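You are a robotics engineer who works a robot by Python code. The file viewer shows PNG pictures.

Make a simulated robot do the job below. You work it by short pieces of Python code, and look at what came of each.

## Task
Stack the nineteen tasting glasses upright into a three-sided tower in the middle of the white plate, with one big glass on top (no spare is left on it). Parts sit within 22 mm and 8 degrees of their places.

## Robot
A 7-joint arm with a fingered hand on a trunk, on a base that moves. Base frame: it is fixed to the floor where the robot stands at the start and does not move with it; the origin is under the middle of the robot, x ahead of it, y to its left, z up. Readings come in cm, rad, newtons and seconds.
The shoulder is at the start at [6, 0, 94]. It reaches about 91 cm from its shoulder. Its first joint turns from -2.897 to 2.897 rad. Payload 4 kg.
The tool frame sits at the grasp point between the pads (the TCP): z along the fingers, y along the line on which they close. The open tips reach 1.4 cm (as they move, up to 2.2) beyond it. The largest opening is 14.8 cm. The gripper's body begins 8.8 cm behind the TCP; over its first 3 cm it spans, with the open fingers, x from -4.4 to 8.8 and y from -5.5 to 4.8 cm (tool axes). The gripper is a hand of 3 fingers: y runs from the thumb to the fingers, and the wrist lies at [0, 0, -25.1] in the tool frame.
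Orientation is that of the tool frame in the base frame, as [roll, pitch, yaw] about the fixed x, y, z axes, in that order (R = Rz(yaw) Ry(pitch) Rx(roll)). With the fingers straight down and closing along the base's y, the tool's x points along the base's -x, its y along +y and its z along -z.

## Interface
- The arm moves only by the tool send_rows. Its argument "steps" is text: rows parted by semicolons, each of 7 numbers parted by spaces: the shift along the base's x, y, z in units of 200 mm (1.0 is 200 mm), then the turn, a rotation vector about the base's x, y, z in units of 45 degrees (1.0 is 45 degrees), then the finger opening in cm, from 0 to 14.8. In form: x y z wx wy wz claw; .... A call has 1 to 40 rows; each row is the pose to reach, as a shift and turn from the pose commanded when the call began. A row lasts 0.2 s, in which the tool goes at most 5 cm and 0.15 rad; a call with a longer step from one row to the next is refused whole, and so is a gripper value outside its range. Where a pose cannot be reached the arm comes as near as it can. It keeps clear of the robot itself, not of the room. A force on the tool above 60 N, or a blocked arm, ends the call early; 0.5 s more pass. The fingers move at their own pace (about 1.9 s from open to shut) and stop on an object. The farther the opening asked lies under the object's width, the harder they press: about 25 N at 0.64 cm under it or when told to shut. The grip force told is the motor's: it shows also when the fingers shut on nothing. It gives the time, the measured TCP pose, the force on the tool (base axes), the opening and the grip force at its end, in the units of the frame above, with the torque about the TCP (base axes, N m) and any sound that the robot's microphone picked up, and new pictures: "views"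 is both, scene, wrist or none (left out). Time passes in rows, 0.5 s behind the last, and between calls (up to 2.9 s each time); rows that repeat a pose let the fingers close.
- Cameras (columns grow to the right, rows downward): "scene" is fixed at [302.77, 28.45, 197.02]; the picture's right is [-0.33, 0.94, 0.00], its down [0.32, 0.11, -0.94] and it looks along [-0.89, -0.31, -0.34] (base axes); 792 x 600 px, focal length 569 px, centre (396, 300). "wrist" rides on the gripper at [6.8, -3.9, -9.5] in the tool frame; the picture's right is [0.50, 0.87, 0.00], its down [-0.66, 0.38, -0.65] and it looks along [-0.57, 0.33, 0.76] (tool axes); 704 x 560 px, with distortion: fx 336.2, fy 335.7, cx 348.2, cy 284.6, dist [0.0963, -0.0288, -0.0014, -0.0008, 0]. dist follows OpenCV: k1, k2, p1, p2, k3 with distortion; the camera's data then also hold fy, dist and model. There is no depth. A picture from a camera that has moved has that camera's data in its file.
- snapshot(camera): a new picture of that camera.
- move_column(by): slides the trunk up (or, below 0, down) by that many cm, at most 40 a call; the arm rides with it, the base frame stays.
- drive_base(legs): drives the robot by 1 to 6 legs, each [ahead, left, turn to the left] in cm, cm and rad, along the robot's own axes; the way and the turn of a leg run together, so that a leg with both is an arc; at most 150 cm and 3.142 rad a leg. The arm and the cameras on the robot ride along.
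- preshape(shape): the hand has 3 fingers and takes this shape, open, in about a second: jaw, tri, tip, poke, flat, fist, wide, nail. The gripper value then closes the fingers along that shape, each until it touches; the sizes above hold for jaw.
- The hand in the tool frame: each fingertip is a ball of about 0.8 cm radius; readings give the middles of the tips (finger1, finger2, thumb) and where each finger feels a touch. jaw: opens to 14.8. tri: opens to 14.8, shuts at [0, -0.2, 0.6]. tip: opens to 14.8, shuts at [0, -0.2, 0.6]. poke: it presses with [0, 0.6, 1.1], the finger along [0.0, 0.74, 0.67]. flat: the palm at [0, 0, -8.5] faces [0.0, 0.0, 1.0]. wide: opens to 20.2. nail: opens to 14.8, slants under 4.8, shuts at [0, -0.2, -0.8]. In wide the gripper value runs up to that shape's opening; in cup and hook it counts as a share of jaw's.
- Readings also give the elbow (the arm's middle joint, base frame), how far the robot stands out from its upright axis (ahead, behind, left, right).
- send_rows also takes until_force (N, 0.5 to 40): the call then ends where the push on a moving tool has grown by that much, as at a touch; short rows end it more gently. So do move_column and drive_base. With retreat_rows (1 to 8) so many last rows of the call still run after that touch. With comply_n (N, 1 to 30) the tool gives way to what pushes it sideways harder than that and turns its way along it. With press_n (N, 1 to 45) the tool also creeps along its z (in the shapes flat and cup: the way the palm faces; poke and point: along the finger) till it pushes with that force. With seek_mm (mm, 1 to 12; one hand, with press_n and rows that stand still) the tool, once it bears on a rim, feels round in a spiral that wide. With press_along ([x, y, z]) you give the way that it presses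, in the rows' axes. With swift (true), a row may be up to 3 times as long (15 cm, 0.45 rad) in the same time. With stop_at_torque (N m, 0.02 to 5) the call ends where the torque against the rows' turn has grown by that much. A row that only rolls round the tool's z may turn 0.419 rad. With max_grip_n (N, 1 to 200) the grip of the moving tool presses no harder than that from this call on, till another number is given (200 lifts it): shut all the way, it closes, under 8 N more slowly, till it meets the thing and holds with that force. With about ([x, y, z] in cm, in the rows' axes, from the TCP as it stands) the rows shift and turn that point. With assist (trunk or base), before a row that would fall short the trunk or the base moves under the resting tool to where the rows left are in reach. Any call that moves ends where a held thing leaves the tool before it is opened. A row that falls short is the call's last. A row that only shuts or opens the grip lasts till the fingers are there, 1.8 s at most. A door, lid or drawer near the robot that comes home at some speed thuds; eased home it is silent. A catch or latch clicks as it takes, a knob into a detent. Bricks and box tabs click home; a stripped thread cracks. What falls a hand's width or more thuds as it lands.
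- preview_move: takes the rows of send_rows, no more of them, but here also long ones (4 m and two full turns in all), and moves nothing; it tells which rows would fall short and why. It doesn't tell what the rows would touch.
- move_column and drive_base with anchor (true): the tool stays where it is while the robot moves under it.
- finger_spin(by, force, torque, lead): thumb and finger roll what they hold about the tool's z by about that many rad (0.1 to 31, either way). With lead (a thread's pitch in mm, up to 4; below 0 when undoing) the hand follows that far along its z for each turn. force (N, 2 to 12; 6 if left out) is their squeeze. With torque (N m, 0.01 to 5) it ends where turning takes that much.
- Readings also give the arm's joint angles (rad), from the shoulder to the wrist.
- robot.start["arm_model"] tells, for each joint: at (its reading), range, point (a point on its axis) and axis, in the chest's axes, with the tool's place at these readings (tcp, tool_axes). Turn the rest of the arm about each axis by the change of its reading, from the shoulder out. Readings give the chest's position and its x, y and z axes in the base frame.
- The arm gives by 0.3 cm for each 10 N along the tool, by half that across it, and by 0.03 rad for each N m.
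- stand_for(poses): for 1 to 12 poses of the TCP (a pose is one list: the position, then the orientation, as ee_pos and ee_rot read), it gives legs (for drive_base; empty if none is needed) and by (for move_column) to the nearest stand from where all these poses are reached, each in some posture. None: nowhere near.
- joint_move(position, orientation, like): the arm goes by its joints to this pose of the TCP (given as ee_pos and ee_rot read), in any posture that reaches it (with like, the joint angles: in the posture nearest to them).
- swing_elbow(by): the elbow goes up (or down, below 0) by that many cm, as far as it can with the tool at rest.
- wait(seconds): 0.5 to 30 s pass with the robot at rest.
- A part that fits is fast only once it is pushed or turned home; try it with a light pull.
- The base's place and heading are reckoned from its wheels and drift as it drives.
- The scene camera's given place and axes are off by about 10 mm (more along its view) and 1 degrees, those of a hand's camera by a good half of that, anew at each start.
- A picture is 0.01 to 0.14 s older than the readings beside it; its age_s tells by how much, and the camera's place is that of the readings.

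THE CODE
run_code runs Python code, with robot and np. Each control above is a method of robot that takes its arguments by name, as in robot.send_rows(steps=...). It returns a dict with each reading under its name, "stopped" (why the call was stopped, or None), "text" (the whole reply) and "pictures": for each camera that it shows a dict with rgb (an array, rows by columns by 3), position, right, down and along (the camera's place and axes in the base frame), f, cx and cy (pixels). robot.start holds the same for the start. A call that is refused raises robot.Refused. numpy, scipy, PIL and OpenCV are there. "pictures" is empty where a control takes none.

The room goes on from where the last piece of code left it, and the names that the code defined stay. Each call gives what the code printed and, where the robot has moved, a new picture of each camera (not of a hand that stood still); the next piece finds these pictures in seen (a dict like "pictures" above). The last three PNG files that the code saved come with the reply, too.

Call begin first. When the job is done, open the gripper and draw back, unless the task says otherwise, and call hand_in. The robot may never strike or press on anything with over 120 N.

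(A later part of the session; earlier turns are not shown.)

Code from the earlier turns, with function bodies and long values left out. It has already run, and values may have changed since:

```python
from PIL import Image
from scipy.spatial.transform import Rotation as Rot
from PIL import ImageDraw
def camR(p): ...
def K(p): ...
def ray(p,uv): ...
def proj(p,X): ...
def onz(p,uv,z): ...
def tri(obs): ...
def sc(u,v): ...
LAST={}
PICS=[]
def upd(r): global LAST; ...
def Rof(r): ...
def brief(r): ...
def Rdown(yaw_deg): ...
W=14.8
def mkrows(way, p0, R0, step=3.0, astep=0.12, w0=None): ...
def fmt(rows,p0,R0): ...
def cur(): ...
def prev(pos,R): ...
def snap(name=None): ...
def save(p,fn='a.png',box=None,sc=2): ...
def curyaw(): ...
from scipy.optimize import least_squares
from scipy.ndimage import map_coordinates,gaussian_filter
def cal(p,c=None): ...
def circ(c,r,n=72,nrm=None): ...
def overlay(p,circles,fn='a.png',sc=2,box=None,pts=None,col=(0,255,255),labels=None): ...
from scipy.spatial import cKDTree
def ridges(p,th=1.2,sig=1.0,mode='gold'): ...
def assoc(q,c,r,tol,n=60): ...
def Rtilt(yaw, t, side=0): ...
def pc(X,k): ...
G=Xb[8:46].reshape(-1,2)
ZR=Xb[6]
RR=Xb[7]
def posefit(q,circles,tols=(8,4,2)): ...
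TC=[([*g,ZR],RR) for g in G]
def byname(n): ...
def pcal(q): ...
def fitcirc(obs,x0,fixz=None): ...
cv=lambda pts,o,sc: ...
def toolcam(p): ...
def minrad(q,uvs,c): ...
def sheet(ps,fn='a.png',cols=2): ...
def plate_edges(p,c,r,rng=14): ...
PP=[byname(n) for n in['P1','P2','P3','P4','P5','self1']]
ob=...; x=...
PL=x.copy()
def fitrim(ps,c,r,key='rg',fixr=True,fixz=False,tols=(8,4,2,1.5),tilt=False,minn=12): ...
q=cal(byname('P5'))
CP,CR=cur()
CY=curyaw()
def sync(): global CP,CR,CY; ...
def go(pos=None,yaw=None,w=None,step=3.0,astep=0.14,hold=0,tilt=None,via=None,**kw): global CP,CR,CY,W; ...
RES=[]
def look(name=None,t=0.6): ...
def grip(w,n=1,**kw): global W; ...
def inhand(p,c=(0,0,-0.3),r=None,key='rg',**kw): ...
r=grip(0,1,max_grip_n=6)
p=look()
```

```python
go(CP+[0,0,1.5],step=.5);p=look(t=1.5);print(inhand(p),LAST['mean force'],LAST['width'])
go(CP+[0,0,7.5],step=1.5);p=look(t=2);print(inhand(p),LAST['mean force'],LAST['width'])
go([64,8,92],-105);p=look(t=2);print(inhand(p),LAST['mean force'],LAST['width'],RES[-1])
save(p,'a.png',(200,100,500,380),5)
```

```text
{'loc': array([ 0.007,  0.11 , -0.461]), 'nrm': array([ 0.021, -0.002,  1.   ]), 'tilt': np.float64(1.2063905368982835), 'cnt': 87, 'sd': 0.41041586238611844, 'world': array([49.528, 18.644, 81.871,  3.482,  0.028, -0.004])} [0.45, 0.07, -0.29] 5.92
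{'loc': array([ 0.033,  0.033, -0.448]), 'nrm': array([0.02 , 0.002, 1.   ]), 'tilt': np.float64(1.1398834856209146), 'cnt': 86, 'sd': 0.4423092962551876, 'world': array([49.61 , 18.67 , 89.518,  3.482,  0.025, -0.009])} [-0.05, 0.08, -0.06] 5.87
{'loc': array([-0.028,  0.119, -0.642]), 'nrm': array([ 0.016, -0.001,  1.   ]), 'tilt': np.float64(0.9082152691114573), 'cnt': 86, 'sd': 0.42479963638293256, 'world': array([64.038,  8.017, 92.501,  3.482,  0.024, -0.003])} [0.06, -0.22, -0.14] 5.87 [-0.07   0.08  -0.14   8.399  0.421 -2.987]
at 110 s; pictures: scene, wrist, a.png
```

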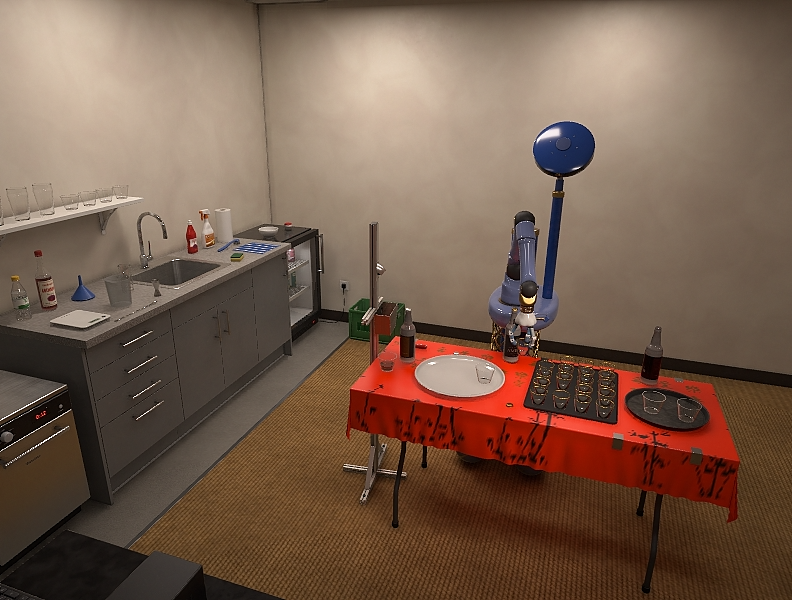

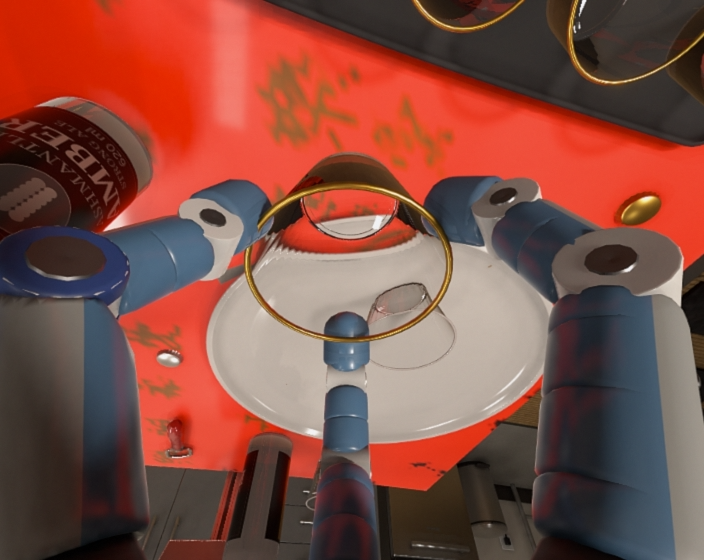

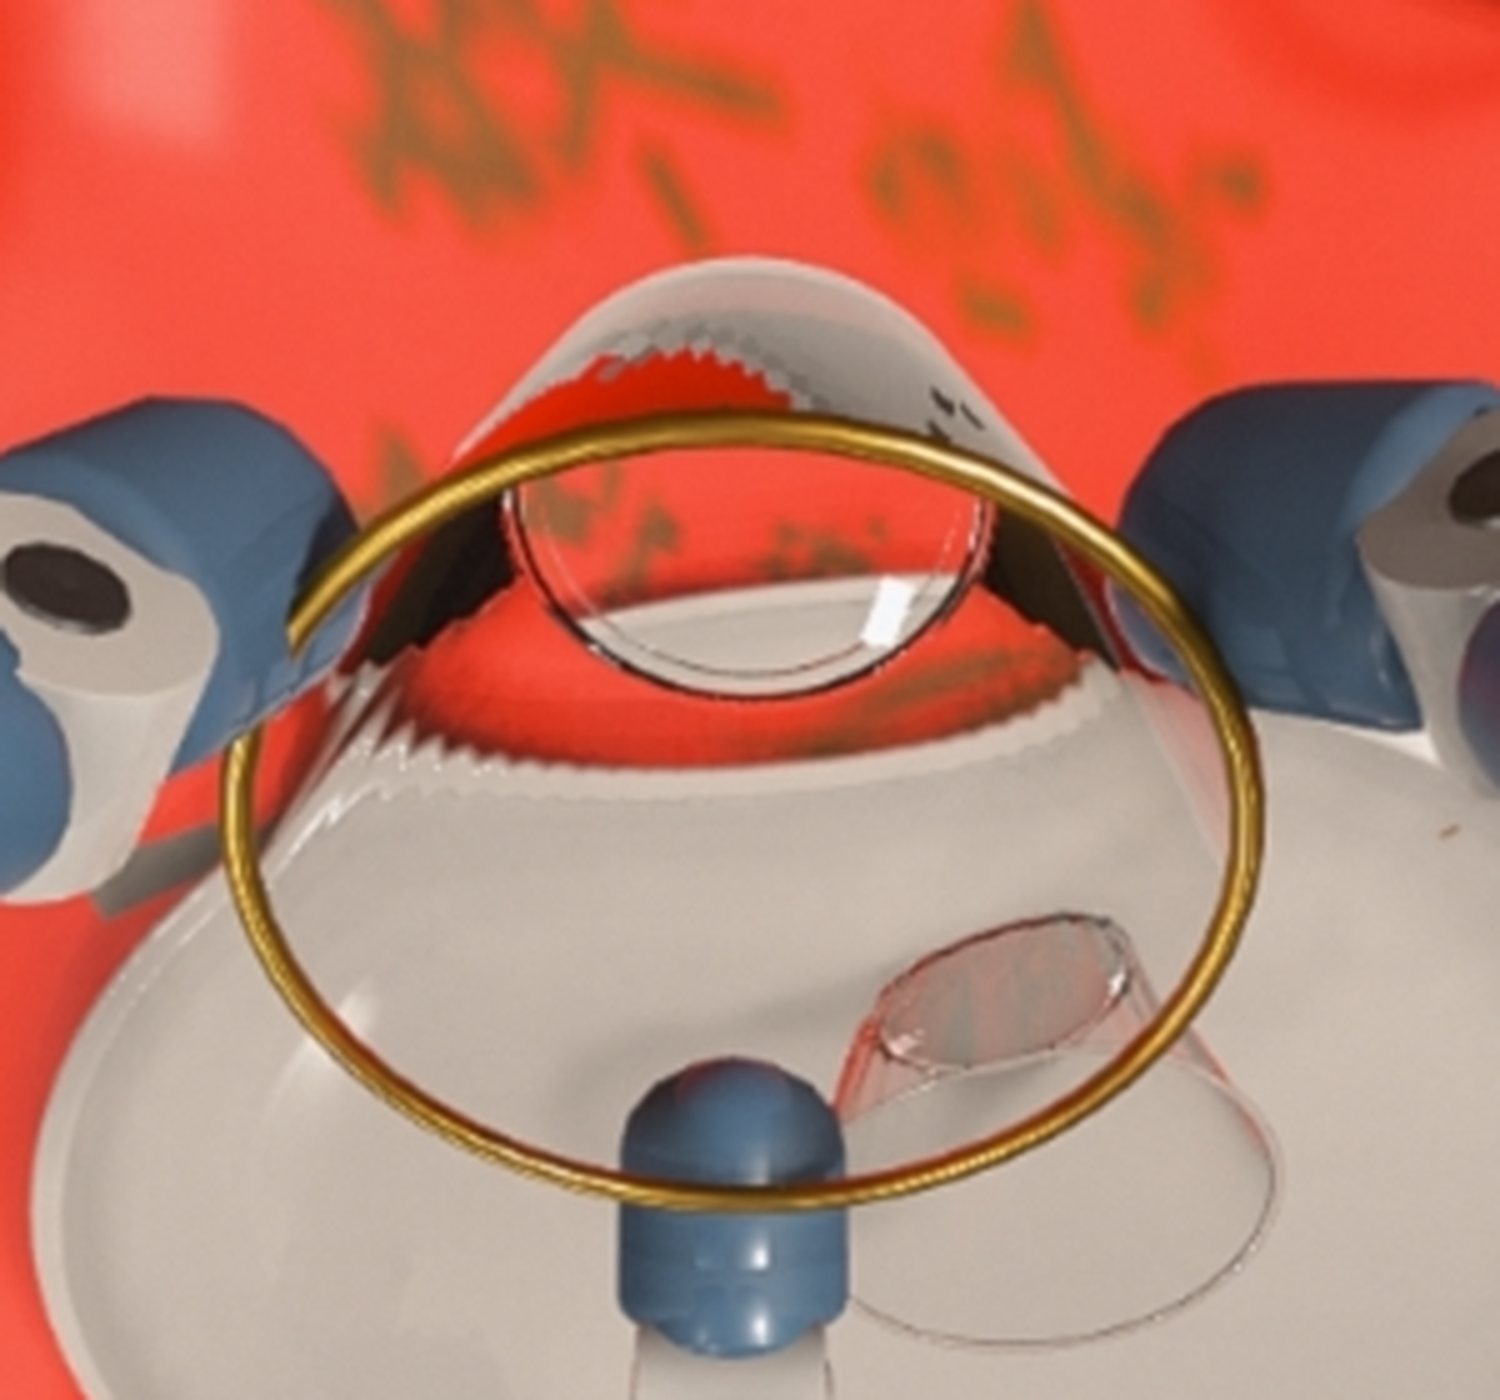

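```python
for q in PICS[-6:]: t=toolcam(q);print(t['position'],t['along'])
RT=0.11
def edgepts(p,q,x,n=120,rng=3.0,rt=None,occl=None):
    rt=RT if rt is None else rt
    if 'sm' not in p: p['sm']=gaussian_filter(p['rgb'].astype(np.float32),(0.6,0.6,0))
    a=p['sm'];P=circ(x[:3],x[3],n,x[4:6]);dd=P-q['position'];dist=np.linalg.norm(dd,axis=1);dd/=dist[:,None]
    uv=proj(q,P);tg=np.roll(uv,-1,0)-np.roll(uv,1,0);tg/=np.linalg.norm(tg,axis=1,keepdims=True)+1e-9
    nn=np.c_[-tg[:,1],tg[:,0]]
    T3=np.roll(P,-1,0)-np.roll(P,1,0);side=np.cross(T3,dd);side/=np.linalg.norm(side,axis=1,keepdims=True)
    hw=np.abs(((proj(q,P+side*rt)-uv)*nn).sum(1));hw=np.maximum(hw,1.1)
    t=np.arange(-rng,rng+.01,.2)
    ok=(dd@q['along']>.55)&(uv[:,0]>10)&(uv[:,0]<693)&(uv[:,1]>10)&(uv[:,1]<549)
    def samp(off):
        s_=uv[:,None,:]+(t[None,:]+off[:,None])[...,None]*nn[:,None,:]
        return np.stack([map_coordinates(a[...,k],[s_[...,1],s_[...,0]],order=1,mode='nearest') for k in range(3)],-1)
    g1=np.linalg.norm(samp(hw+.7)-samp(hw-.7),axis=-1);g2=np.linalg.norm(samp(-hw+.7)-samp(-hw-.7),axis=-1)
    m=(samp(hw*0)+samp(hw*.5)+samp(-hw*.5))/3
    gold=(m[...,1]-m[...,2])/(m[...,1]+15)
    sc_=np.sqrt(g1*g2)*np.clip(gold/.25,0,1)*(m[...,1]>.42*m[...,0])
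    k=sc_.argmax(1);best=sc_[np.arange(n),k]
    ok&=(best>14)&(k>0)&(k<len(t)-1)
    return np.nonzero(ok)[0],(uv+t[k][:,None]*nn)[ok],nn[ok]
def refine(ps,x,fixz=False,fixr=True,tilt=False,rngs=(4,2.5,2),qs=None,minn=12):
    x=np.array(x,float);x=np.r_[x,np.zeros(6-len(x))];free=np.array([1,1,not fixz,not fixr,tilt,tilt],bool);n=120
    qs=qs or [cal(p) for p in ps]
    for rng in rngs:
        L=[(q,*edgepts(p,q,x,n,rng)) for p,q in zip(ps,qs)];cnt=sum(len(l[1]) for l in L)
        if cnt<minn: return None,cnt,9
        def f(y):
            z=x.copy();z[free]=y;P=circ(z[:3],z[3],n,z[4:6])
            return np.concatenate([((proj(q,P[i])-pt)*nr).sum(1) for q,i,pt,nr in L if len(i)])
        o=least_squares(f,x[free],loss='cauchy',f_scale=.4);x[free]=o.x
    return x,cnt,float(np.median(np.abs(o.fun)))
TCAM=toolcam(PICS[-1])
def inhand(p,c=(0,0.1,-0.45),r=None):
    r=RR if r is None else r
    x,cnt,sd=refine([p],[*c,r],tilt=True,rngs=(12,7,4,2.5,2),qs=[TCAM])
    if x is None: return None
    nrm=Rot.from_rotvec([x[4],x[5],0]).apply([0,0,1])
    return dict(loc=x[:3],nrm=nrm,tilt=round(float(np.degrees(np.arccos(nrm[2]))),2),cnt=cnt,sd=round(sd,2))
for q in PICS[-5:]: print(inhand(q))
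print('radius check',refine([byname('B2'),byname('B3'),byname('B1'),PICS[-7],PICS[-6]],[*G[4],ZR,RR],fixr=False))
print('radius check',refine([PICS[-8],PICS[-7],PICS[-6],PICS[-5]],[*G[0],ZR,RR],fixr=False))
# outline of held glass: fit bottom
ih=inhand(PICS[-1]);c=ih['loc'];nrm=ih['nrm']
sil=cv([(750,258),(700,262),(640,283),(580,325),(810,265),(870,290),(930,335)],(200,100),5)
sil2=cv([(520,385),(470,435),(990,400),(1040,465)],(200,100),5)
inner=cv([(503,495),(530,580),(600,655),(750,697),(900,650),(970,575),(993,510)],(200,100),5)
for H in np.arange(4.6,7.1,.3):
    cb=c+nrm*H;f_=lambda uv:np.hypot(*(onz(TCAM,uv,cb[2])-cb)[:,:2].T)
    print(round(H,1),f_(sil),f_(inner))
```

```text
[ 6.618 -3.771 -9.529] [-0.575  0.327  0.75 ]
[ 6.711 -3.651 -9.469] [-0.575  0.326  0.75 ]
[ 6.702 -3.649 -9.469] [-0.575  0.326  0.75 ]
[ 6.745 -3.681 -9.578] [-0.574  0.325  0.751]
[ 6.749 -3.744 -9.538] [-0.574  0.326  0.751]
[ 6.695 -3.691 -9.685] [-0.576  0.329  0.748]
{'loc': array([ 0.085,  0.15 , -0.549]), 'nrm': array([-0.003,  0.003,  1.   ]), 'tilt': 0.26, 'cnt': 109, 'sd': 0.22}
{'loc': array([-0.023,  0.16 , -0.592]), 'nrm': array([ 0.021, -0.001,  1.   ]), 'tilt': 1.23, 'cnt': 106, 'sd': 0.28}
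{'loc': array([-0.023,  0.157, -0.593]), 'nrm': array([0.021, 0.001, 1.   ]), 'tilt': 1.22, 'cnt': 104, 'sd': 0.29}
{'loc': array([-0.023,  0.111, -0.584]), 'nrm': array([0.019, 0.012, 1.   ]), 'tilt': 1.31, 'cnt': 110, 'sd': 0.39}
{'loc': array([-0.018,  0.112, -0.626]), 'nrm': array([0.023, 0.005, 1.   ]), 'tilt': 1.37, 'cnt': 110, 'sd': 0.18}
radius check (array([58.296, 18.538, 80.375,  3.465,  0.   ,  0.   ]), 358, 0.23858198929841715)
radius check (array([49.622, 18.65 , 80.352,  3.457,  0.   ,  0.   ]), 414, 0.6123604155991066)
4.6 [2.61  2.611 2.573 2.501 2.599 2.547 2.477] [2.251 2.032 1.772 1.523 1.729 2.011 2.188]
4.9 [2.495 2.498 2.47  2.417 2.485 2.441 2.392] [2.267 2.11  1.922 1.73  1.868 2.075 2.203]
5.2 [2.379 2.386 2.368 2.338 2.372 2.338 2.31 ] [2.295 2.201 2.081 1.936 2.017 2.153 2.231]
5.5 [2.263 2.274 2.269 2.263 2.259 2.236 2.234] [2.335 2.303 2.246 2.143 2.174 2.242 2.271]
5.8 [2.148 2.163 2.171 2.194 2.146 2.136 2.163] [2.387 2.416 2.416 2.349 2.336 2.343 2.323]
6.1 [2.032 2.053 2.077 2.131 2.034 2.039 2.098] [2.449 2.536 2.591 2.555 2.504 2.453 2.386]
6.4 [1.917 1.943 1.986 2.074 1.922 1.945 2.039] [2.52  2.665 2.769 2.762 2.675 2.571 2.458]
6.7 [1.801 1.834 1.898 2.024 1.812 1.854 1.988] [2.601 2.799 2.949 2.968 2.85  2.696 2.54 ]
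7.0 [1.686 1.727 1.814 1.982 1.702 1.766 1.944] [2.689 2.939 3.132 3.175 3.027 2.827 2.63 ]
at 110 s; pictures: none, as the robot has not moved
```

```python
tcs=[toolcam(q) for q in PICS if 'ee_R' in q]
TCAM=dict(tcs[-1]);TCAM['position']=np.mean([t['position'] for t in tcs],0)
Rm=Rot.from_matrix([camR(t) for t in tcs]).mean().as_matrix();TCAM['right'],TCAM['down'],TCAM['along']=Rm
print(TCAM['position'],np.std([t['position'] for t in tcs],0),Rm)
def camat(pos,R):
    q=dict(TCAM);q['position']=pos+R.apply(TCAM['position'])
    for k in('right','down','along'): q[k]=R.apply(TCAM[k])
    return q
H=5.55;D=7.9;C0=PL[:2].copy()
def layer(n,d):
    h=d*np.sqrt(3)/2;out={}
    for r in range(n):
        for i in range(n-r): out[(r,i)]=C0+[h*((n-1)/3-r),d*(i-(n-r-1)/2)]
    return out
L1=layer(4,D);print(L1)
def clear(c,yaw,others,rho=4.6):
    m=9
    for a in(30,150,270):
        f=np.array(c[:2])+rho*np.array([np.cos(np.radians(yaw+a)),np.sin(np.radians(yaw+a))])
        for o,r in others: m=min(m,np.linalg.norm(f-np.array(o[:2]))-r)
    return m
def bestyaw(c,others,pref=-90,rho=4.6,cap=2.5):
    ys=np.arange(pref-60,pref+60.1,1.)
    sc_=[min(cap,clear(c,y,others,rho))-.0008*abs(y-pref) for y in ys];y=ys[int(np.argmax(sc_))]
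    return y,clear(c,y,others,rho)
def tiltfor(ih,yaw):
    n=Rdown(yaw).apply(ih['nrm']);return np.cross(n,[0,0,-1])[:2]
def Rfor(yaw,tl): return Rot.from_rotvec([tl[0],tl[1],0])*Rdown(yaw)
ih=inhand(PICS[-1]);print(ih)
yaw=-100;tl=tiltfor(ih,yaw);off=Rfor(yaw,tl).apply(ih['loc']);print(tl,off)
tgt=np.r_[L1[(0,0)],80.3]
go([74,-18,93],yaw);go(tgt-off+[0,0,10],yaw,tilt=tl);go(tgt-off+[0,0,1.0],yaw,tilt=tl,step=2);p=look();print(inhand(p),RES[-1],LAST['mean force'],LAST['elbow'])
```

```text
[ 6.741 -3.65  -9.501] [0.126 0.085 0.065] [[ 0.498  0.867  0.004]
 [-0.649  0.376 -0.661]
 [-0.575  0.326  0.75 ]]
{(0, 0): array([ 81.379, -29.876]), (0, 1): array([ 81.379, -21.976]), (0, 2): array([ 81.379, -14.076]), (0, 3): array([81.379, -6.176]), (1, 0): array([ 74.537, -25.926]), (1, 1): array([ 74.537, -18.026]), (1, 2): array([ 74.537, -10.126]), (2, 0): array([ 67.695, -21.976]), (2, 1): array([ 67.695, -14.076]), (3, 0): array([ 60.854, -18.026])}
{'loc': array([ 0.043,  0.123, -0.412]), 'nrm': array([0.025, 0.002, 1.   ]), 'tilt': 1.44, 'cnt': 111, 'sd': 0.16}
[-0.024  0.006] [0.131 0.031 0.41 ]
{'loc': array([ 0.067,  0.112, -0.446]), 'nrm': array([ 0.   , -0.022,  1.   ]), 'tilt': 1.27, 'cnt': 111, 'sd': 0.2} [-0.108  0.007 -0.02  -1.145 -0.936 -4.256] [-0.39, 0.46, -0.32] [55.03, -17.48, 121.11]
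at 116 s; pictures: scene, wrist
```

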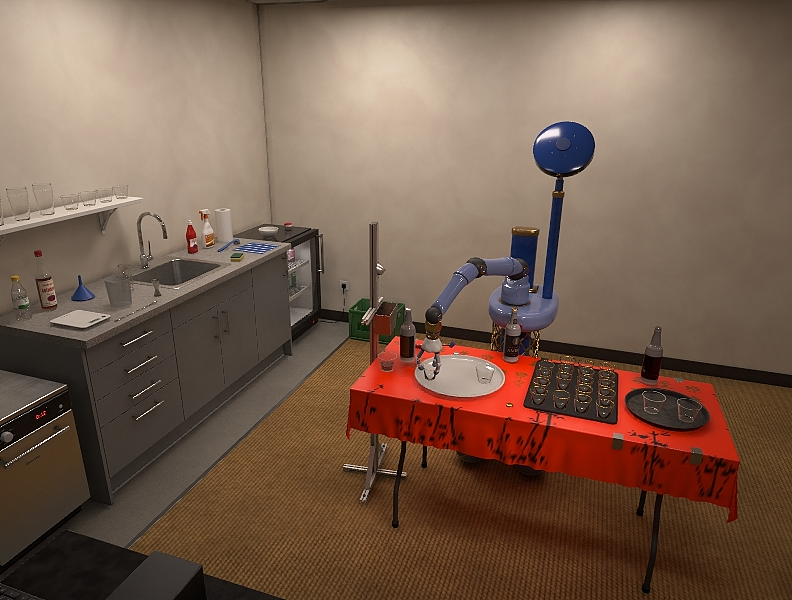

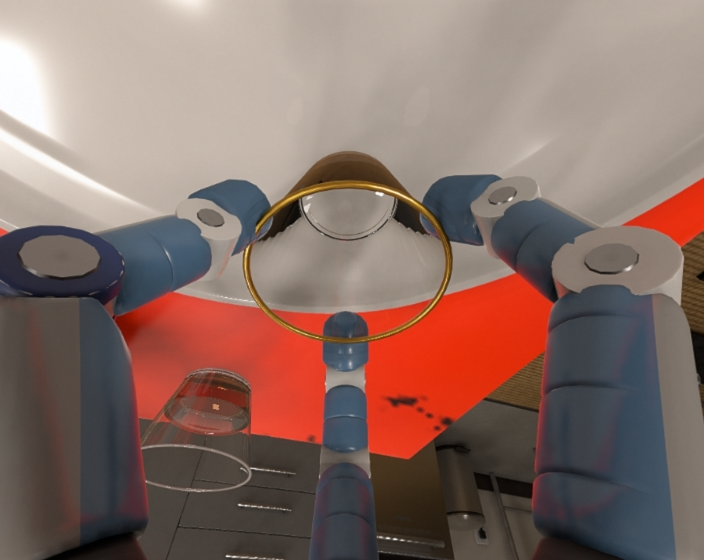

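```python
for i in range(4):
    p=look(t=1);print(inhand(p),LAST['width'],LAST['gripper_force'],LAST['fingertips'],LAST.get('touch'))
im=overlay(p,[],None,4,None);d=ImageDraw.Draw(im);ih=inhand(p)
n=ih['nrm']
for u,v in (proj(TCAM,circ(ih['loc'],RR,60,[-n[1],n[0]]))+.5)*4: d.ellipse((u-1.5,v-1.5,u+1.5,v+1.5),fill=(0,255,255))
im.crop((800,500,2000,1500)).save('a.png')
```

```text
{'loc': array([ 0.074,  0.1  , -0.477]), 'nrm': array([ 0.012, -0.021,  1.   ]), 'tilt': 1.41, 'cnt': 112, 'sd': 0.2} 6.05 6.5 [[3.26, 1.92, 0.58], [-3.27, 1.93, 0.58], [-0.01, -3.66, 0.53]] [[2.91, 1.59, 0.61], [-2.78, 1.62, 0.37], [0.0, -3.21, 0.36]]
{'loc': array([ 0.043,  0.086, -0.474]), 'nrm': array([ 0.021, -0.004,  1.   ]), 'tilt': 1.25, 'cnt': 110, 'sd': 0.2} 6.07 6.1 [[3.28, 1.92, 0.52], [-3.27, 1.93, 0.58], [-0.01, -3.66, 0.53]] [[2.89, 1.54, 0.39], [-2.76, 1.53, 0.42], [0.01, -3.28, 0.35]]
{'loc': array([ 0.042,  0.085, -0.471]), 'nrm': array([ 0.021, -0.004,  1.   ]), 'tilt': 1.22, 'cnt': 109, 'sd': 0.2} 6.07 6.1 [[3.28, 1.92, 0.52], [-3.27, 1.93, 0.58], [-0.01, -3.66, 0.53]] [[2.82, 1.57, 0.41], [-2.85, 1.55, 0.35], [0.02, -3.24, 0.41]]
{'loc': array([ 0.041,  0.085, -0.47 ]), 'nrm': array([ 0.021, -0.002,  1.   ]), 'tilt': 1.22, 'cnt': 112, 'sd': 0.21} 6.07 6.4 [[3.28, 1.92, 0.52], [-3.27, 1.93, 0.58], [-0.01, -3.66, 0.53]] [[2.93, 1.53, 0.37], [-2.77, 1.56, 0.44], [0.05, -3.16, 0.37]]
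at 120 s; pictures: scene, wrist, a.png
```

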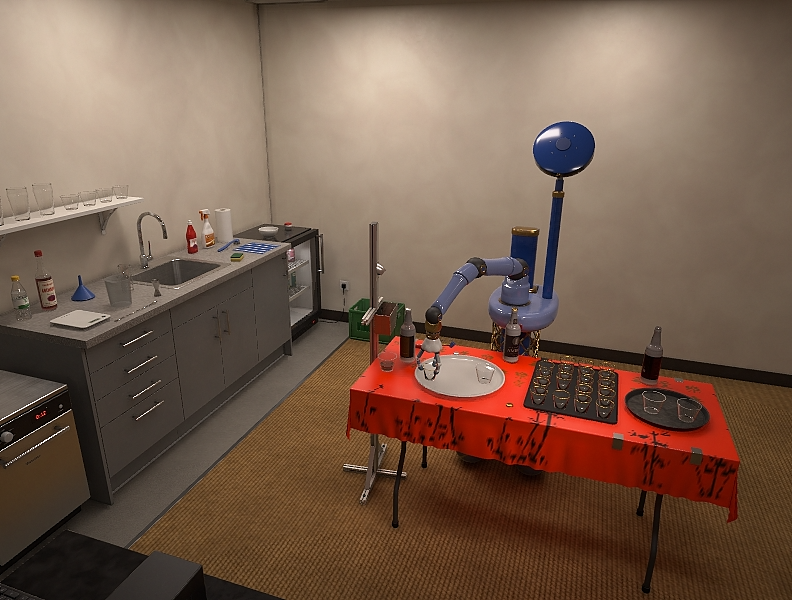

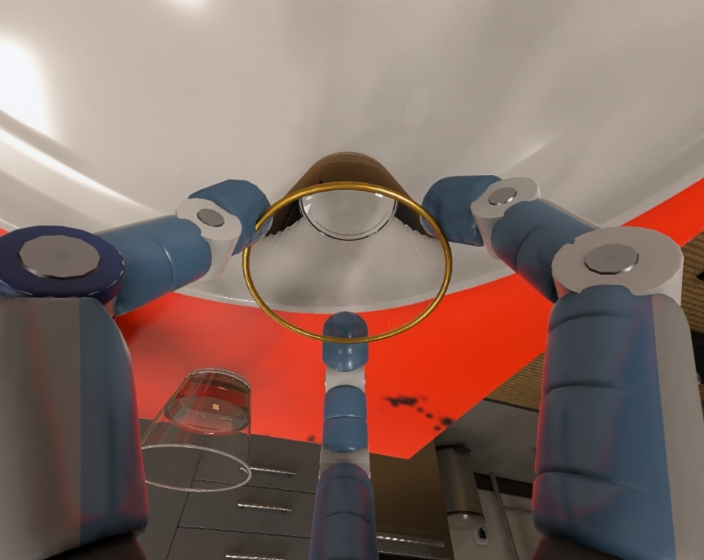

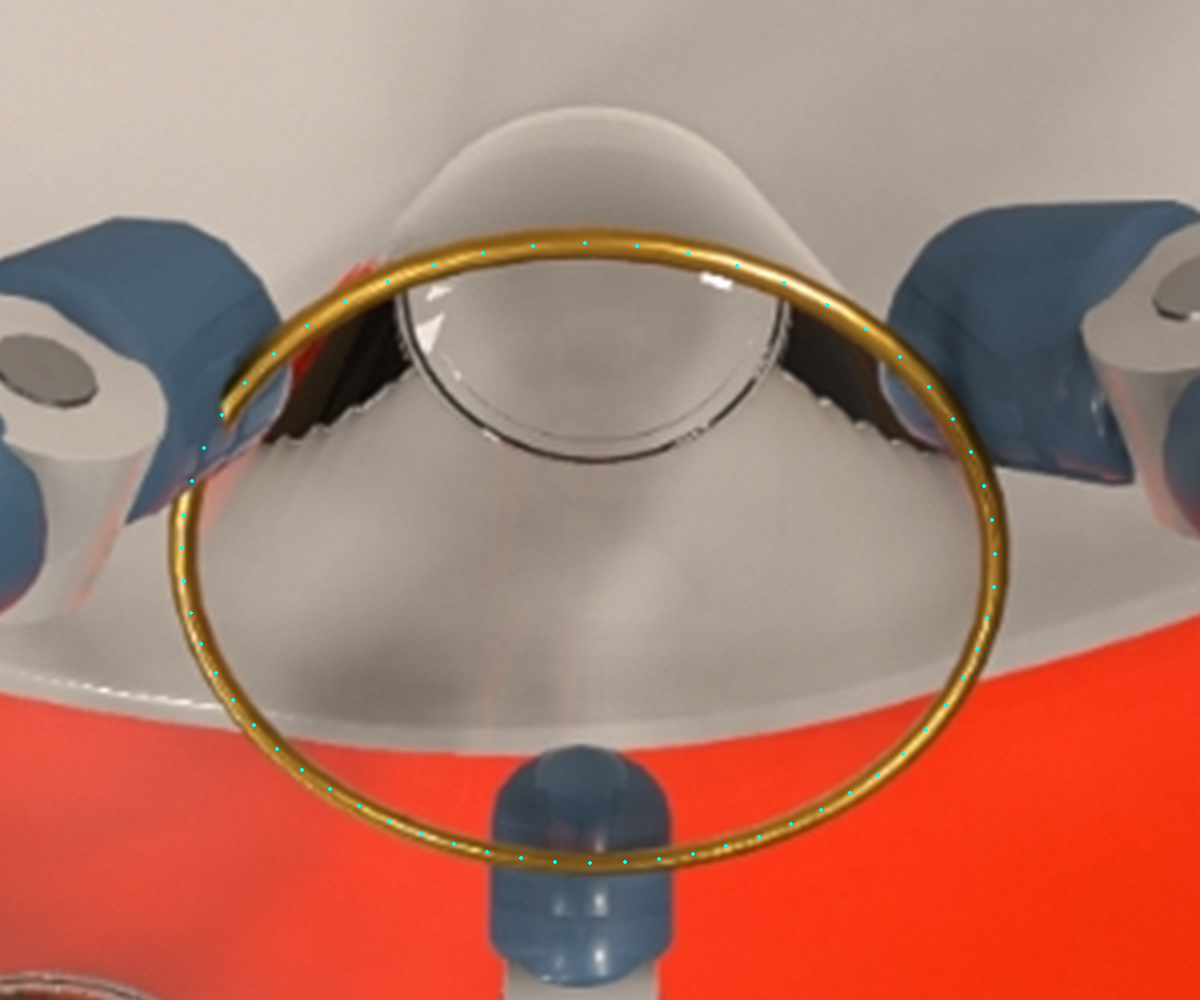

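```python
z0=CP[2]
r=go(CP-[0,0,1.8],tilt=tl,step=.06,until_force=1.5);print(r['text'])
p=look(t=1);ih=inhand(p);print(ih,LAST['mean force'],LAST['ee_pos'],'rim',np.array(LAST['ee_pos'])+Rof(LAST).apply(ih['loc']))
```

```text
STOPPED stopped in row 16: the force on the tool changed by as much as was asked; the commanded pose now lies on the row's line, as far along as the tool got
time: 124.2
ee_pos: [81.22, -29.85, 80.01]
ee_rot: [-3.141, 0.026, 1.392]
force: [-0.4, -0.5, 2.0]
wrist_torque: [0.03, 0.04, 0.0]
width: 6.09
gripper_force: 5.9
shape: jaw
fingertips: [[3.28, 1.92, 0.52], [-3.27, 1.93, 0.58], [-0.01, -3.66, 0.53]]
touch: [[2.74, 1.58, 0.39], [-2.98, 1.65, 0.37], [-0.04, -3.14, 0.37]]
joint angles: [0.496, 1.262, 0.087, 0.923, -0.133, 0.958, -0.213]
elbow: [55.45, -17.58, 120.3]
joints allow a turn about the tool's z of: [3.665, -3.142]
trunk travel left (down, up): [-57.4, 1.6]
robot x, y, heading: [19.51, -1.7, -0.002]
stands out: [66.7, 33.5, 32.9, 35.1]
chest position: [19.8, -2.16, 113.85]
chest axes: [[1.0, 0.0019, 0.0], [-0.0019, 1.0, 0.0], [0.0, 0.0, 1.0]]
stopped in row 16: the force on the tool changed by as much as was asked; the commanded pose now lies on the row's line, as far along as the tool got
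{'loc': array([-0.02 ,  0.074, -0.451]), 'nrm': array([0.025, 0.018, 1.   ]), 'tilt': 1.78, 'cnt': 110, 'sd': 0.18} [-0.47, 0.11, 0.99] [81.22, -29.85, 80.01] rim [ 81.291 -29.872  80.462]
at 125 s; pictures: scene, wrist
```

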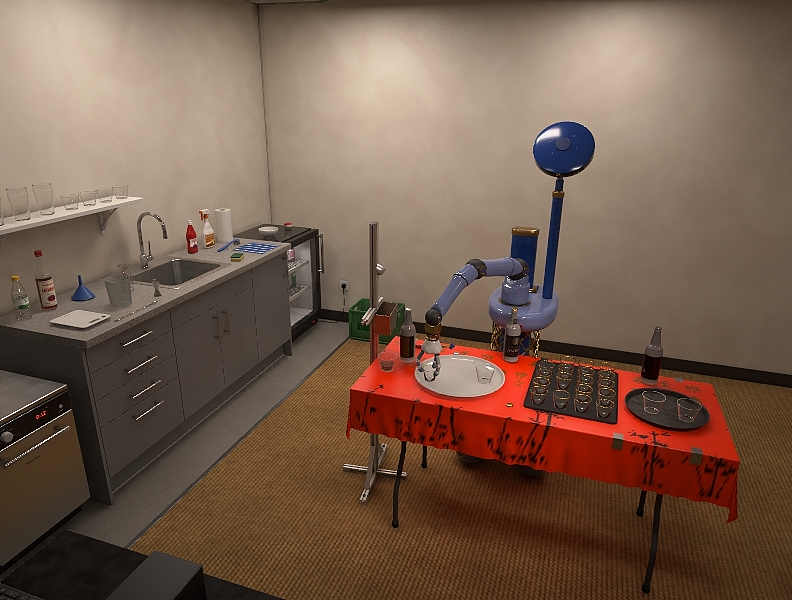

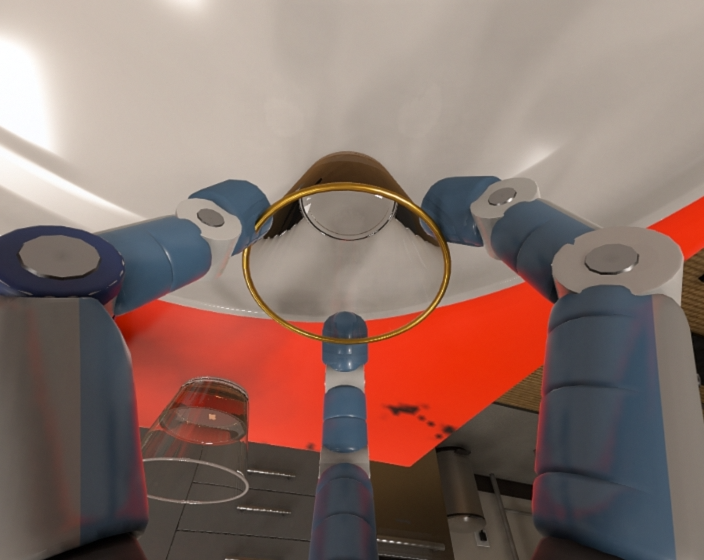

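```python
CR=Rfor(yaw,tl);CY=yaw
grip(6.9,1);p=look();print(inhand(p),LAST['width'],LAST['fingertips'],LAST.get('touch'))
grip(7.6,1);p=look();print(inhand(p),LAST['width'],LAST['fingertips'],LAST.get('touch'))
go(CP+[0,0,2.5],tilt=tl,step=.5);p=look();print(refine([p],[*tgt,RR],rngs=(8,4,2.5,2)))
go(CP+[-2,2,9]);p=look();print(refine([p],[*tgt,RR],rngs=(8,4,2.5,2)),RES[-1])
```

```text
{'loc': array([ 0.012,  0.09 , -0.507]), 'nrm': array([ 0.028, -0.009,  1.   ]), 'tilt': 1.7, 'cnt': 111, 'sd': 0.19} 6.89 [[3.56, 2.04, 0.53], [-3.61, 2.14, 0.63], [-0.04, -4.21, 0.55]] None
{'loc': array([ 0.013,  0.088, -0.507]), 'nrm': array([ 0.029, -0.01 ,  1.   ]), 'tilt': 1.75, 'cnt': 116, 'sd': 0.2} 7.57 [[4.01, 2.2, 0.4], [-3.92, 2.3, 0.56], [0.0, -4.66, 0.61]] None
(array([ 81.142, -29.886,  80.61 ,   3.482,   0.   ,   0.   ]), 119, 0.1855039882950503)
(array([ 81.155, -30.028,  80.46 ,   3.482,   0.   ,   0.   ]), 114, 0.19213807634189084) [-0.01  -0.09   0.12   4.569  2.834 -4.256]
at 132 s; pictures: scene, wrist
```

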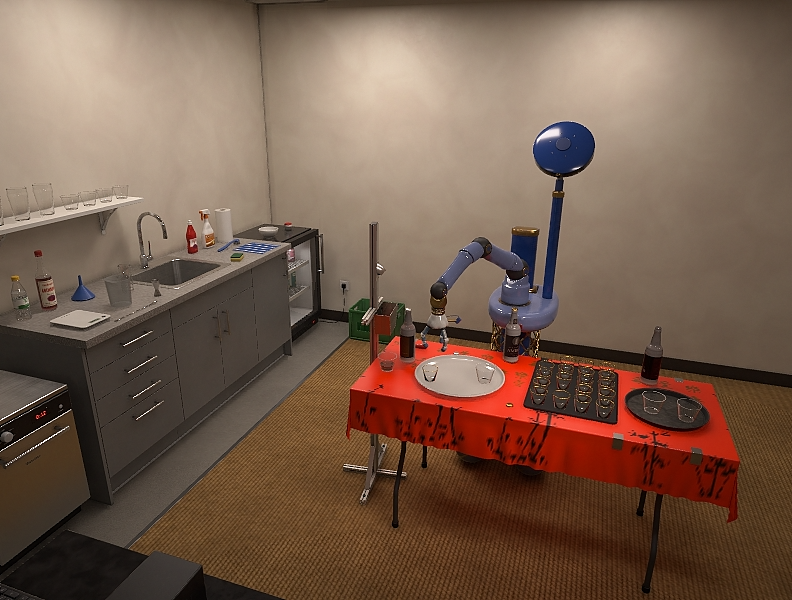

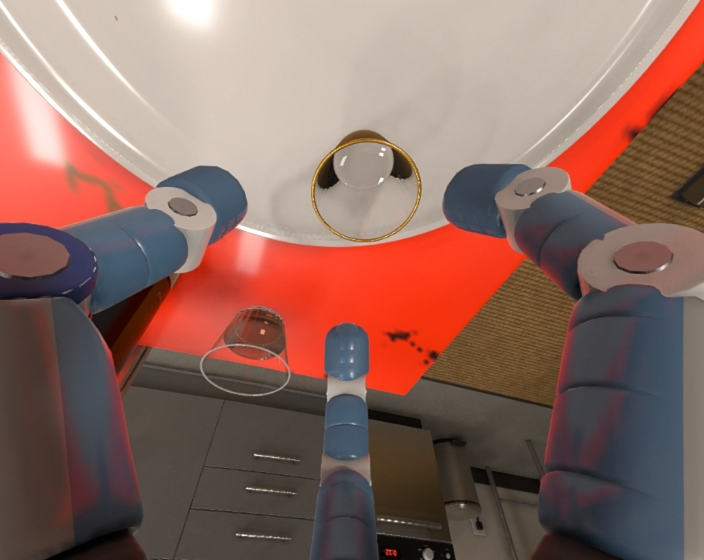

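```python
def go(pos=None,yaw=None,w=None,step=3.0,astep=0.14,hold=0,tilt=None,via=None,**kw):
    global W,CP,CR,CY
    pos=CP.copy() if pos is None else np.array(pos,float)
    if yaw is None: yaw=CY
    if w is None: w=W
    Rt=Rot.identity() if tilt is None else Rot.from_rotvec([tilt[0],tilt[1],0])
    az=np.degrees(np.arctan2(pos[1]-LAST['chest position'][1],pos[0]-LAST['chest position'][0]-6))
    assert -250<yaw-az<70,'yaw near joint limit'
    pts=[CP]+[np.array(v,float) for v in (via or [])]+[pos]
    k=max(1,int(np.ceil(abs(yaw-CY)/90)));pp=[pts[0]]
    for a,b in zip(pts,pts[1:]): pp+=[a+(b-a)*i/k for i in range(1,k+1)]
    s_=np.cumsum([np.linalg.norm(b-a)+1e-6 for a,b in zip(pp,pp[1:])]);s_/=s_[-1]
    way=[(q,Rt*Rdown(CY+(yaw-CY)*t),w) for q,t in zip(pp[1:],s_)]
    rows=mkrows(way,CP,CR,step,astep);rows+=[rows[-1]]*hold
    for q,_,_ in rows:
        for b in BOTTLES: assert q[2]>104 or np.hypot(*(q[:2]-b))>14,'bottle too near'
    while rows:
        ch,rows=rows[:40],rows[40:]
        r=upd(robot.send_rows(steps=fmt(ch,CP,CR),**kw));W=w
        CP,CR=ch[-1][0].copy(),ch[-1][1]
        if r['stopped']:
            print('STOPPED',r['stopped'][:70])
            if 'until_force' not in kw or 'as much as was asked' not in r['stopped']: sync();raise Exception('stopped: '+r['text'])
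            CP[2]=r['ee_pos'][2];CY=yaw
            return r
        if 'sound' in r: print('SOUND',r['sound'])
    CY=yaw
    e=np.linalg.norm(np.array(r['ee_pos'])-pos);ea=(Rof(r)*CR.inv()).magnitude()
    if e>0.8 or ea>0.04 or 'out of reach' in r['text']:
        print(r['text']);sync();raise Exception('off target %.2f %.3f'%(e,ea))
    if r['elbow'][2]<112: print('LOW ELBOW',r['elbow'])
    return r
BOTTLES=[np.array([46.,0.7]),np.array([48.6,60]),np.array([64.,-47])]
RO=3.55
TRAY={i:np.r_[G[i],80.33] for i in range(19)};del TRAY[0]
TOW={(1,0,0):np.array([81.2,-29.93,80.5])}
BIG=np.array([73.38,-6.85,81.4]);RB=4.3
def ccam(p): return camat(p['CP'],p['CR'])
def meas(p,c,r=None,rngs=(8,5,3,2),**kw):
    return refine([p],[*c,RR if r is None else r],rngs=rngs,qs=[ccam(p)],**kw)
def obstacles(z,skip=None):
    o=[(v,RO) for k,v in list(TRAY.items())+list(TOW.items()) if k!=skip and v[2]>z-3]
    if BIG is not None and BIG[2]>z-3: o.append((BIG,4.4))
    return o
def ztravel(): return max([81.5]+[v[2] for v in TOW.values()])+10.5
def travel(pos,yaw,w=None,tilt=None):
    zt=ztravel()
    if CP[2]<zt-.3: go([CP[0],CP[1],zt],step=2)
    via=[[70,3,zt]] if (CP[1]-3)*(pos[1]-3)<0 else None
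    go([pos[0],pos[1],zt],yaw,w=w,via=via,tilt=tilt,step=3.2)
IH=None;GF=4
def pick(i,pref=-90,h=0.35):
    global IH
    c=TRAY[i];yaw,cl=bestyaw(c,obstacles(c[2],i),pref,rho=5.3)
    assert cl>1.2,cl
    travel(c,yaw,w=8.5);go([c[0],c[1],c[2]+2.6],step=2.2);p=look()
    x,cnt,sd=meas(p,c);assert x is not None and cnt>70 and np.linalg.norm(x[:3]-c)<1.0,(x,cnt,sd)
    print('pick',i,'yaw',yaw,'clear %.2f'%cl,'seen-map',x[:3]-c,cnt)
    go(x[:3]-CR.apply([.03,.1,-h]),step=.8,hold=1)
    r=grip(0,1,max_grip_n=GF);assert 5.4<r['width']<6.8,r['text']
    go(CP+[0,0,2],step=.6);go(CP+[0,0,6],step=2)
    p=look();IH=inhand(p);print(' held',IH,LAST['width'],LAST['gripper_force']);assert IH['cnt']>70 and IH['tilt']<5
    del TRAY[i]
def seeall(p,keys=None,minn=40,zmin=-1):
    out={}
    for k,v in TOW.items():
        if keys is not None and k not in keys: continue
        x,cnt,sd=meas(p,v,minn=minn)
        if x is not None and sd<.5: out[k]=(x[:3],cnt,sd)
    return out
def show(o):
    for k,(x,cnt,sd) in o.items(): print('   ',k,x,'d',x-TOW[k],cnt,'%.2f'%sd)
def hover(key,tgt,pref=-90,up=1.5,yaw=None):
    global IH,TL,TGT,KEY
    KEY=key;TGT=np.array(tgt,float)
    if yaw is None: yaw,cl=bestyaw(tgt,obstacles(tgt[2]),pref)
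    print('place',key,'yaw',yaw,'clear %.2f'%clear(tgt,yaw,obstacles(tgt[2])))
    TL=tiltfor(IH,yaw);travel(tgt,yaw,tilt=TL)
    go(TGT-CR.apply(IH['loc'])+[0,0,5],tilt=TL,step=2.2);p=look();IH=inhand(p);print(' held',IH);show(seeall(p))
    TL=tiltfor(IH,yaw);go(TGT-Rfor(yaw,TL).apply(IH['loc'])+[0,0,up],tilt=TL,step=1.2);p=look();IH=inhand(p);print(' held',IH);show(seeall(p))
    return p
pick(1)
p=hover((1,0,1),np.r_[L1[(0,1)],80.5],-110)
```

```text
pick 1 yaw -111.0 clear 2.21 seen-map [ 0.156  0.104 -0.036] 113
 held {'loc': array([ 0.08 ,  0.122, -0.406]), 'nrm': array([-0.005, -0.007,  1.   ]), 'tilt': 0.49, 'cnt': 105, 'sd': 0.22} 6.13 3.9
place (1, 0, 1) yaw -72.0 clear 2.51
 held {'loc': array([ 0.046,  0.14 , -0.376]), 'nrm': array([-0.011,  0.012,  1.   ]), 'tilt': 0.91, 'cnt': 106, 'sd': 0.19}
 held {'loc': array([ 0.036,  0.147, -0.374]), 'nrm': array([-0.019,  0.019,  1.   ]), 'tilt': 1.54, 'cnt': 110, 'sd': 0.17}
    (1, 0, 0) [ 81.317 -29.918  80.517] d [0.117 0.012 0.017] 117 0.24
at 153 s; pictures: scene, wrist
```

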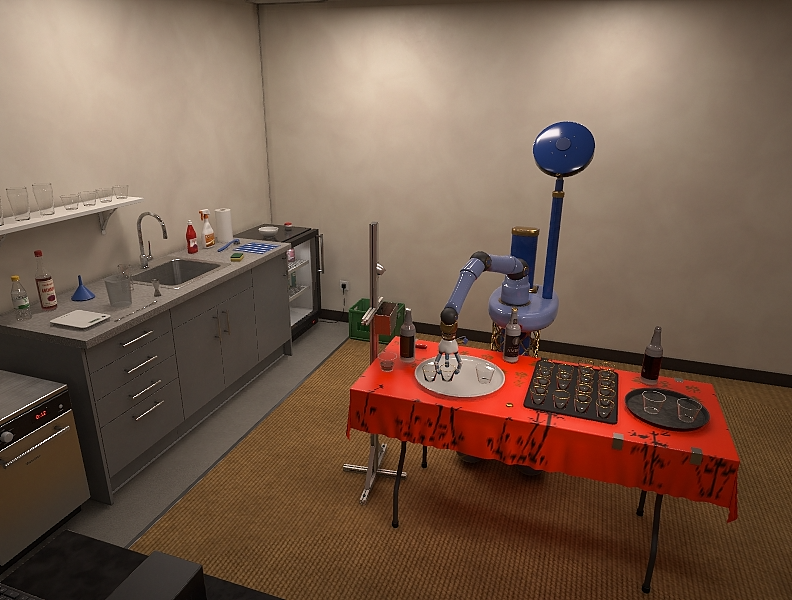

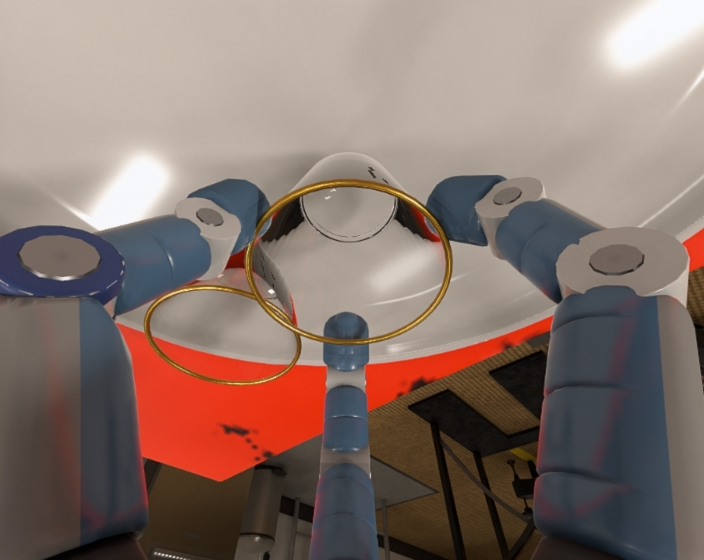

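```python
def held_world(ih,Hh=None):
    Hh=H if Hh is None else Hh
    c=CP+CR.apply(ih['loc']);n=CR.apply(ih['nrm']);return c,c+n*Hh,np.degrees(np.arccos(-n[2]))
def lower(gap=0.08,corr=(0,0,0),Hh=None,ihf=None):
    global IH,TL
    Hh=H if Hh is None else Hh;ihf=ihf or inhand
    T=TGT+np.array(corr)
    TL=tiltfor(IH,CY);go(T-Rfor(CY,TL).apply(IH['loc'])+[0,0,gap+.35],tilt=TL,step=.5)
    p=look();IH=ihf(p);c,b,t=held_world(IH,Hh)
    d=np.r_[T[:2]-(.7*b[:2]+.3*c[:2]),T[2]+gap+2.25*np.radians(t)*.5-c[2]]
    assert np.linalg.norm(d[:2])<.5 and -.7<d[2]<0,(d,IH)
    go(CP+d,tilt=TL,step=.15);p=look();IH=ihf(p);c,b,t=held_world(IH,Hh)
    print(' low: rim-target',c-T,'base',b[:2]-T[:2],'tilt %.1f'%t,'F',LAST['mean force'],'res',RES[-1][:3]);return p
def release(away=None,w1=6.9,w2=7.45):
    grip(w1,1);grip(w1,1)
    a=np.zeros(3) if away is None else np.r_[away,0]
    go(CP+[0,0,.25]+a,tilt=TL,w=w2,step=.15,hold=1)
    go(CP+[0,0,2],tilt=TL,step=.4)
    TOW[KEY]=TGT.copy()
    go(CP+[0,0,3.5],step=1.5);p=look();o=seeall(p);show(o)
    if KEY in o:
        x,cnt,sd=meas(p,o[KEY][0],tilt=True,rngs=(3,2));print(' tilt deg',np.degrees(x[4:6]));TOW[KEY]=o[KEY][0]
    else: print('NOT SEEN')
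    return p
p=lower();show(seeall(p));p=release()
```

```text
low: rim-target [ 0.043 -0.049  0.031] base [ 0.1   -0.005] tilt 0.7 F [-0.28, 0.16, -0.15] res [-0.104 -0.005  0.027]
    (1, 0, 0) [ 81.269 -29.899  80.612] d [0.069 0.031 0.112] 106 0.39
    (1, 0, 0) [ 81.253 -29.945  80.444] d [ 0.053 -0.015 -0.056] 91 0.24
    (1, 0, 1) [ 81.356 -21.97   80.442] d [-0.023  0.006 -0.058] 119 0.12
 tilt deg [0.019 0.378]
at 162 s; pictures: scene, wrist
```

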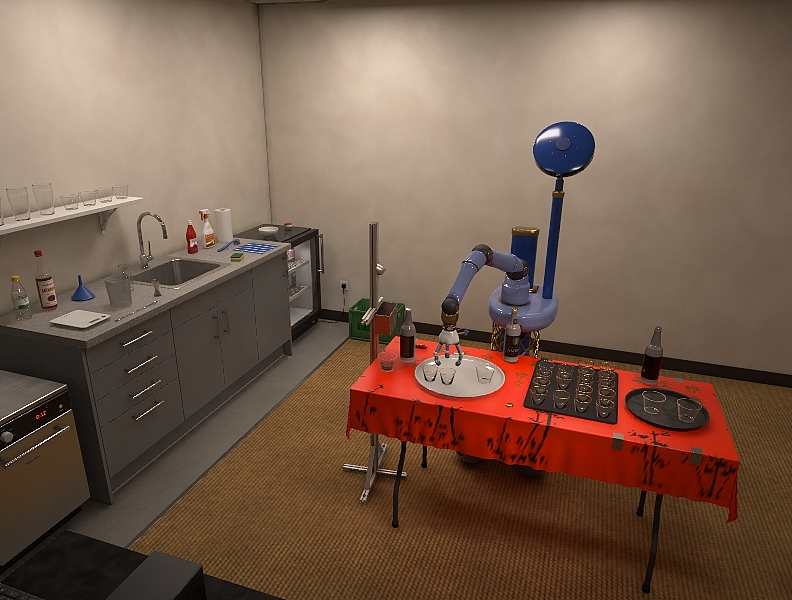

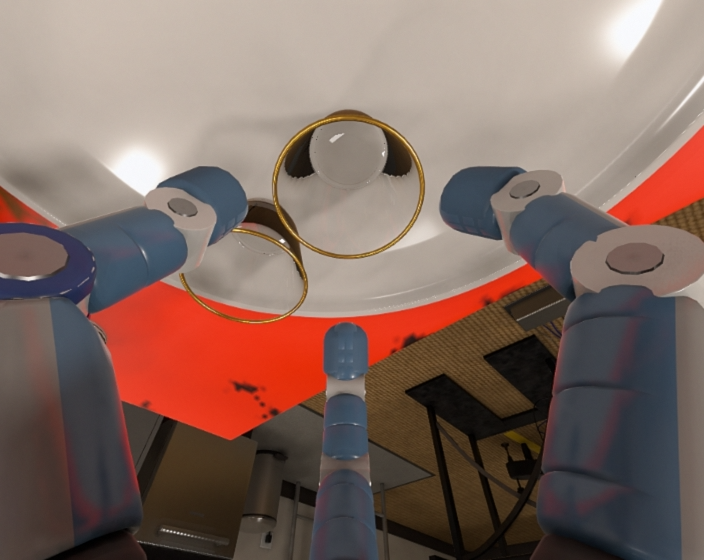

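```python
Z1=80.47
pick(4)
p=hover((1,1,0),np.r_[L1[(1,0)],Z1],yaw=-90)
p=lower();show(seeall(p));save(p,'a.png')
p=release(away=[-.15,0])
```

```text
pick 4 yaw -105.0 clear 2.54 seen-map [ 0.092  0.157 -0.066] 105
 held {'loc': array([ 0.035,  0.101, -0.327]), 'nrm': array([0.007, 0.039, 0.999]), 'tilt': 2.29, 'cnt': 105, 'sd': 0.28} 6.15 3.4
place (1, 1, 0) yaw -90 clear 0.81
 held {'loc': array([ 0.042,  0.1  , -0.387]), 'nrm': array([0.01 , 0.035, 0.999]), 'tilt': 2.07, 'cnt': 110, 'sd': 0.18}
    (1, 0, 1) [ 81.431 -21.866  80.442] d [ 0.075  0.104 -0.001] 75 0.18
 held {'loc': array([ 0.042,  0.1  , -0.392]), 'nrm': array([0.01 , 0.035, 0.999]), 'tilt': 2.07, 'cnt': 111, 'sd': 0.19}
    (1, 0, 0) [ 81.333 -29.896  80.452] d [ 0.133  0.034 -0.048] 102 0.21
    (1, 0, 1) [ 81.384 -21.89   80.485] d [0.028 0.081 0.043] 73 0.19
 low: rim-target [0.003 0.001 0.082] base [0.002 0.001] tilt 0.0 F [0.16, 0.2, -0.27] res [-0.046 -0.069  0.005]
    (1, 0, 0) [ 81.344 -29.867  80.421] d [ 0.144  0.063 -0.079] 100 0.21
    (1, 0, 1) [ 81.38  -21.847  80.478] d [0.024 0.124 0.036] 46 0.14
    (1, 0, 0) [ 81.27  -29.967  80.429] d [ 0.07  -0.037 -0.071] 118 0.20
    (1, 0, 1) [ 81.334 -21.967  80.429] d [-0.022  0.004 -0.013] 90 0.22
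    (1, 1, 0) [ 74.493 -26.019  80.473] d [-0.043 -0.092  0.003] 117 0.17
 tilt deg [-0.117  0.276]
at 190 s; pictures: scene, wrist, a.png
```

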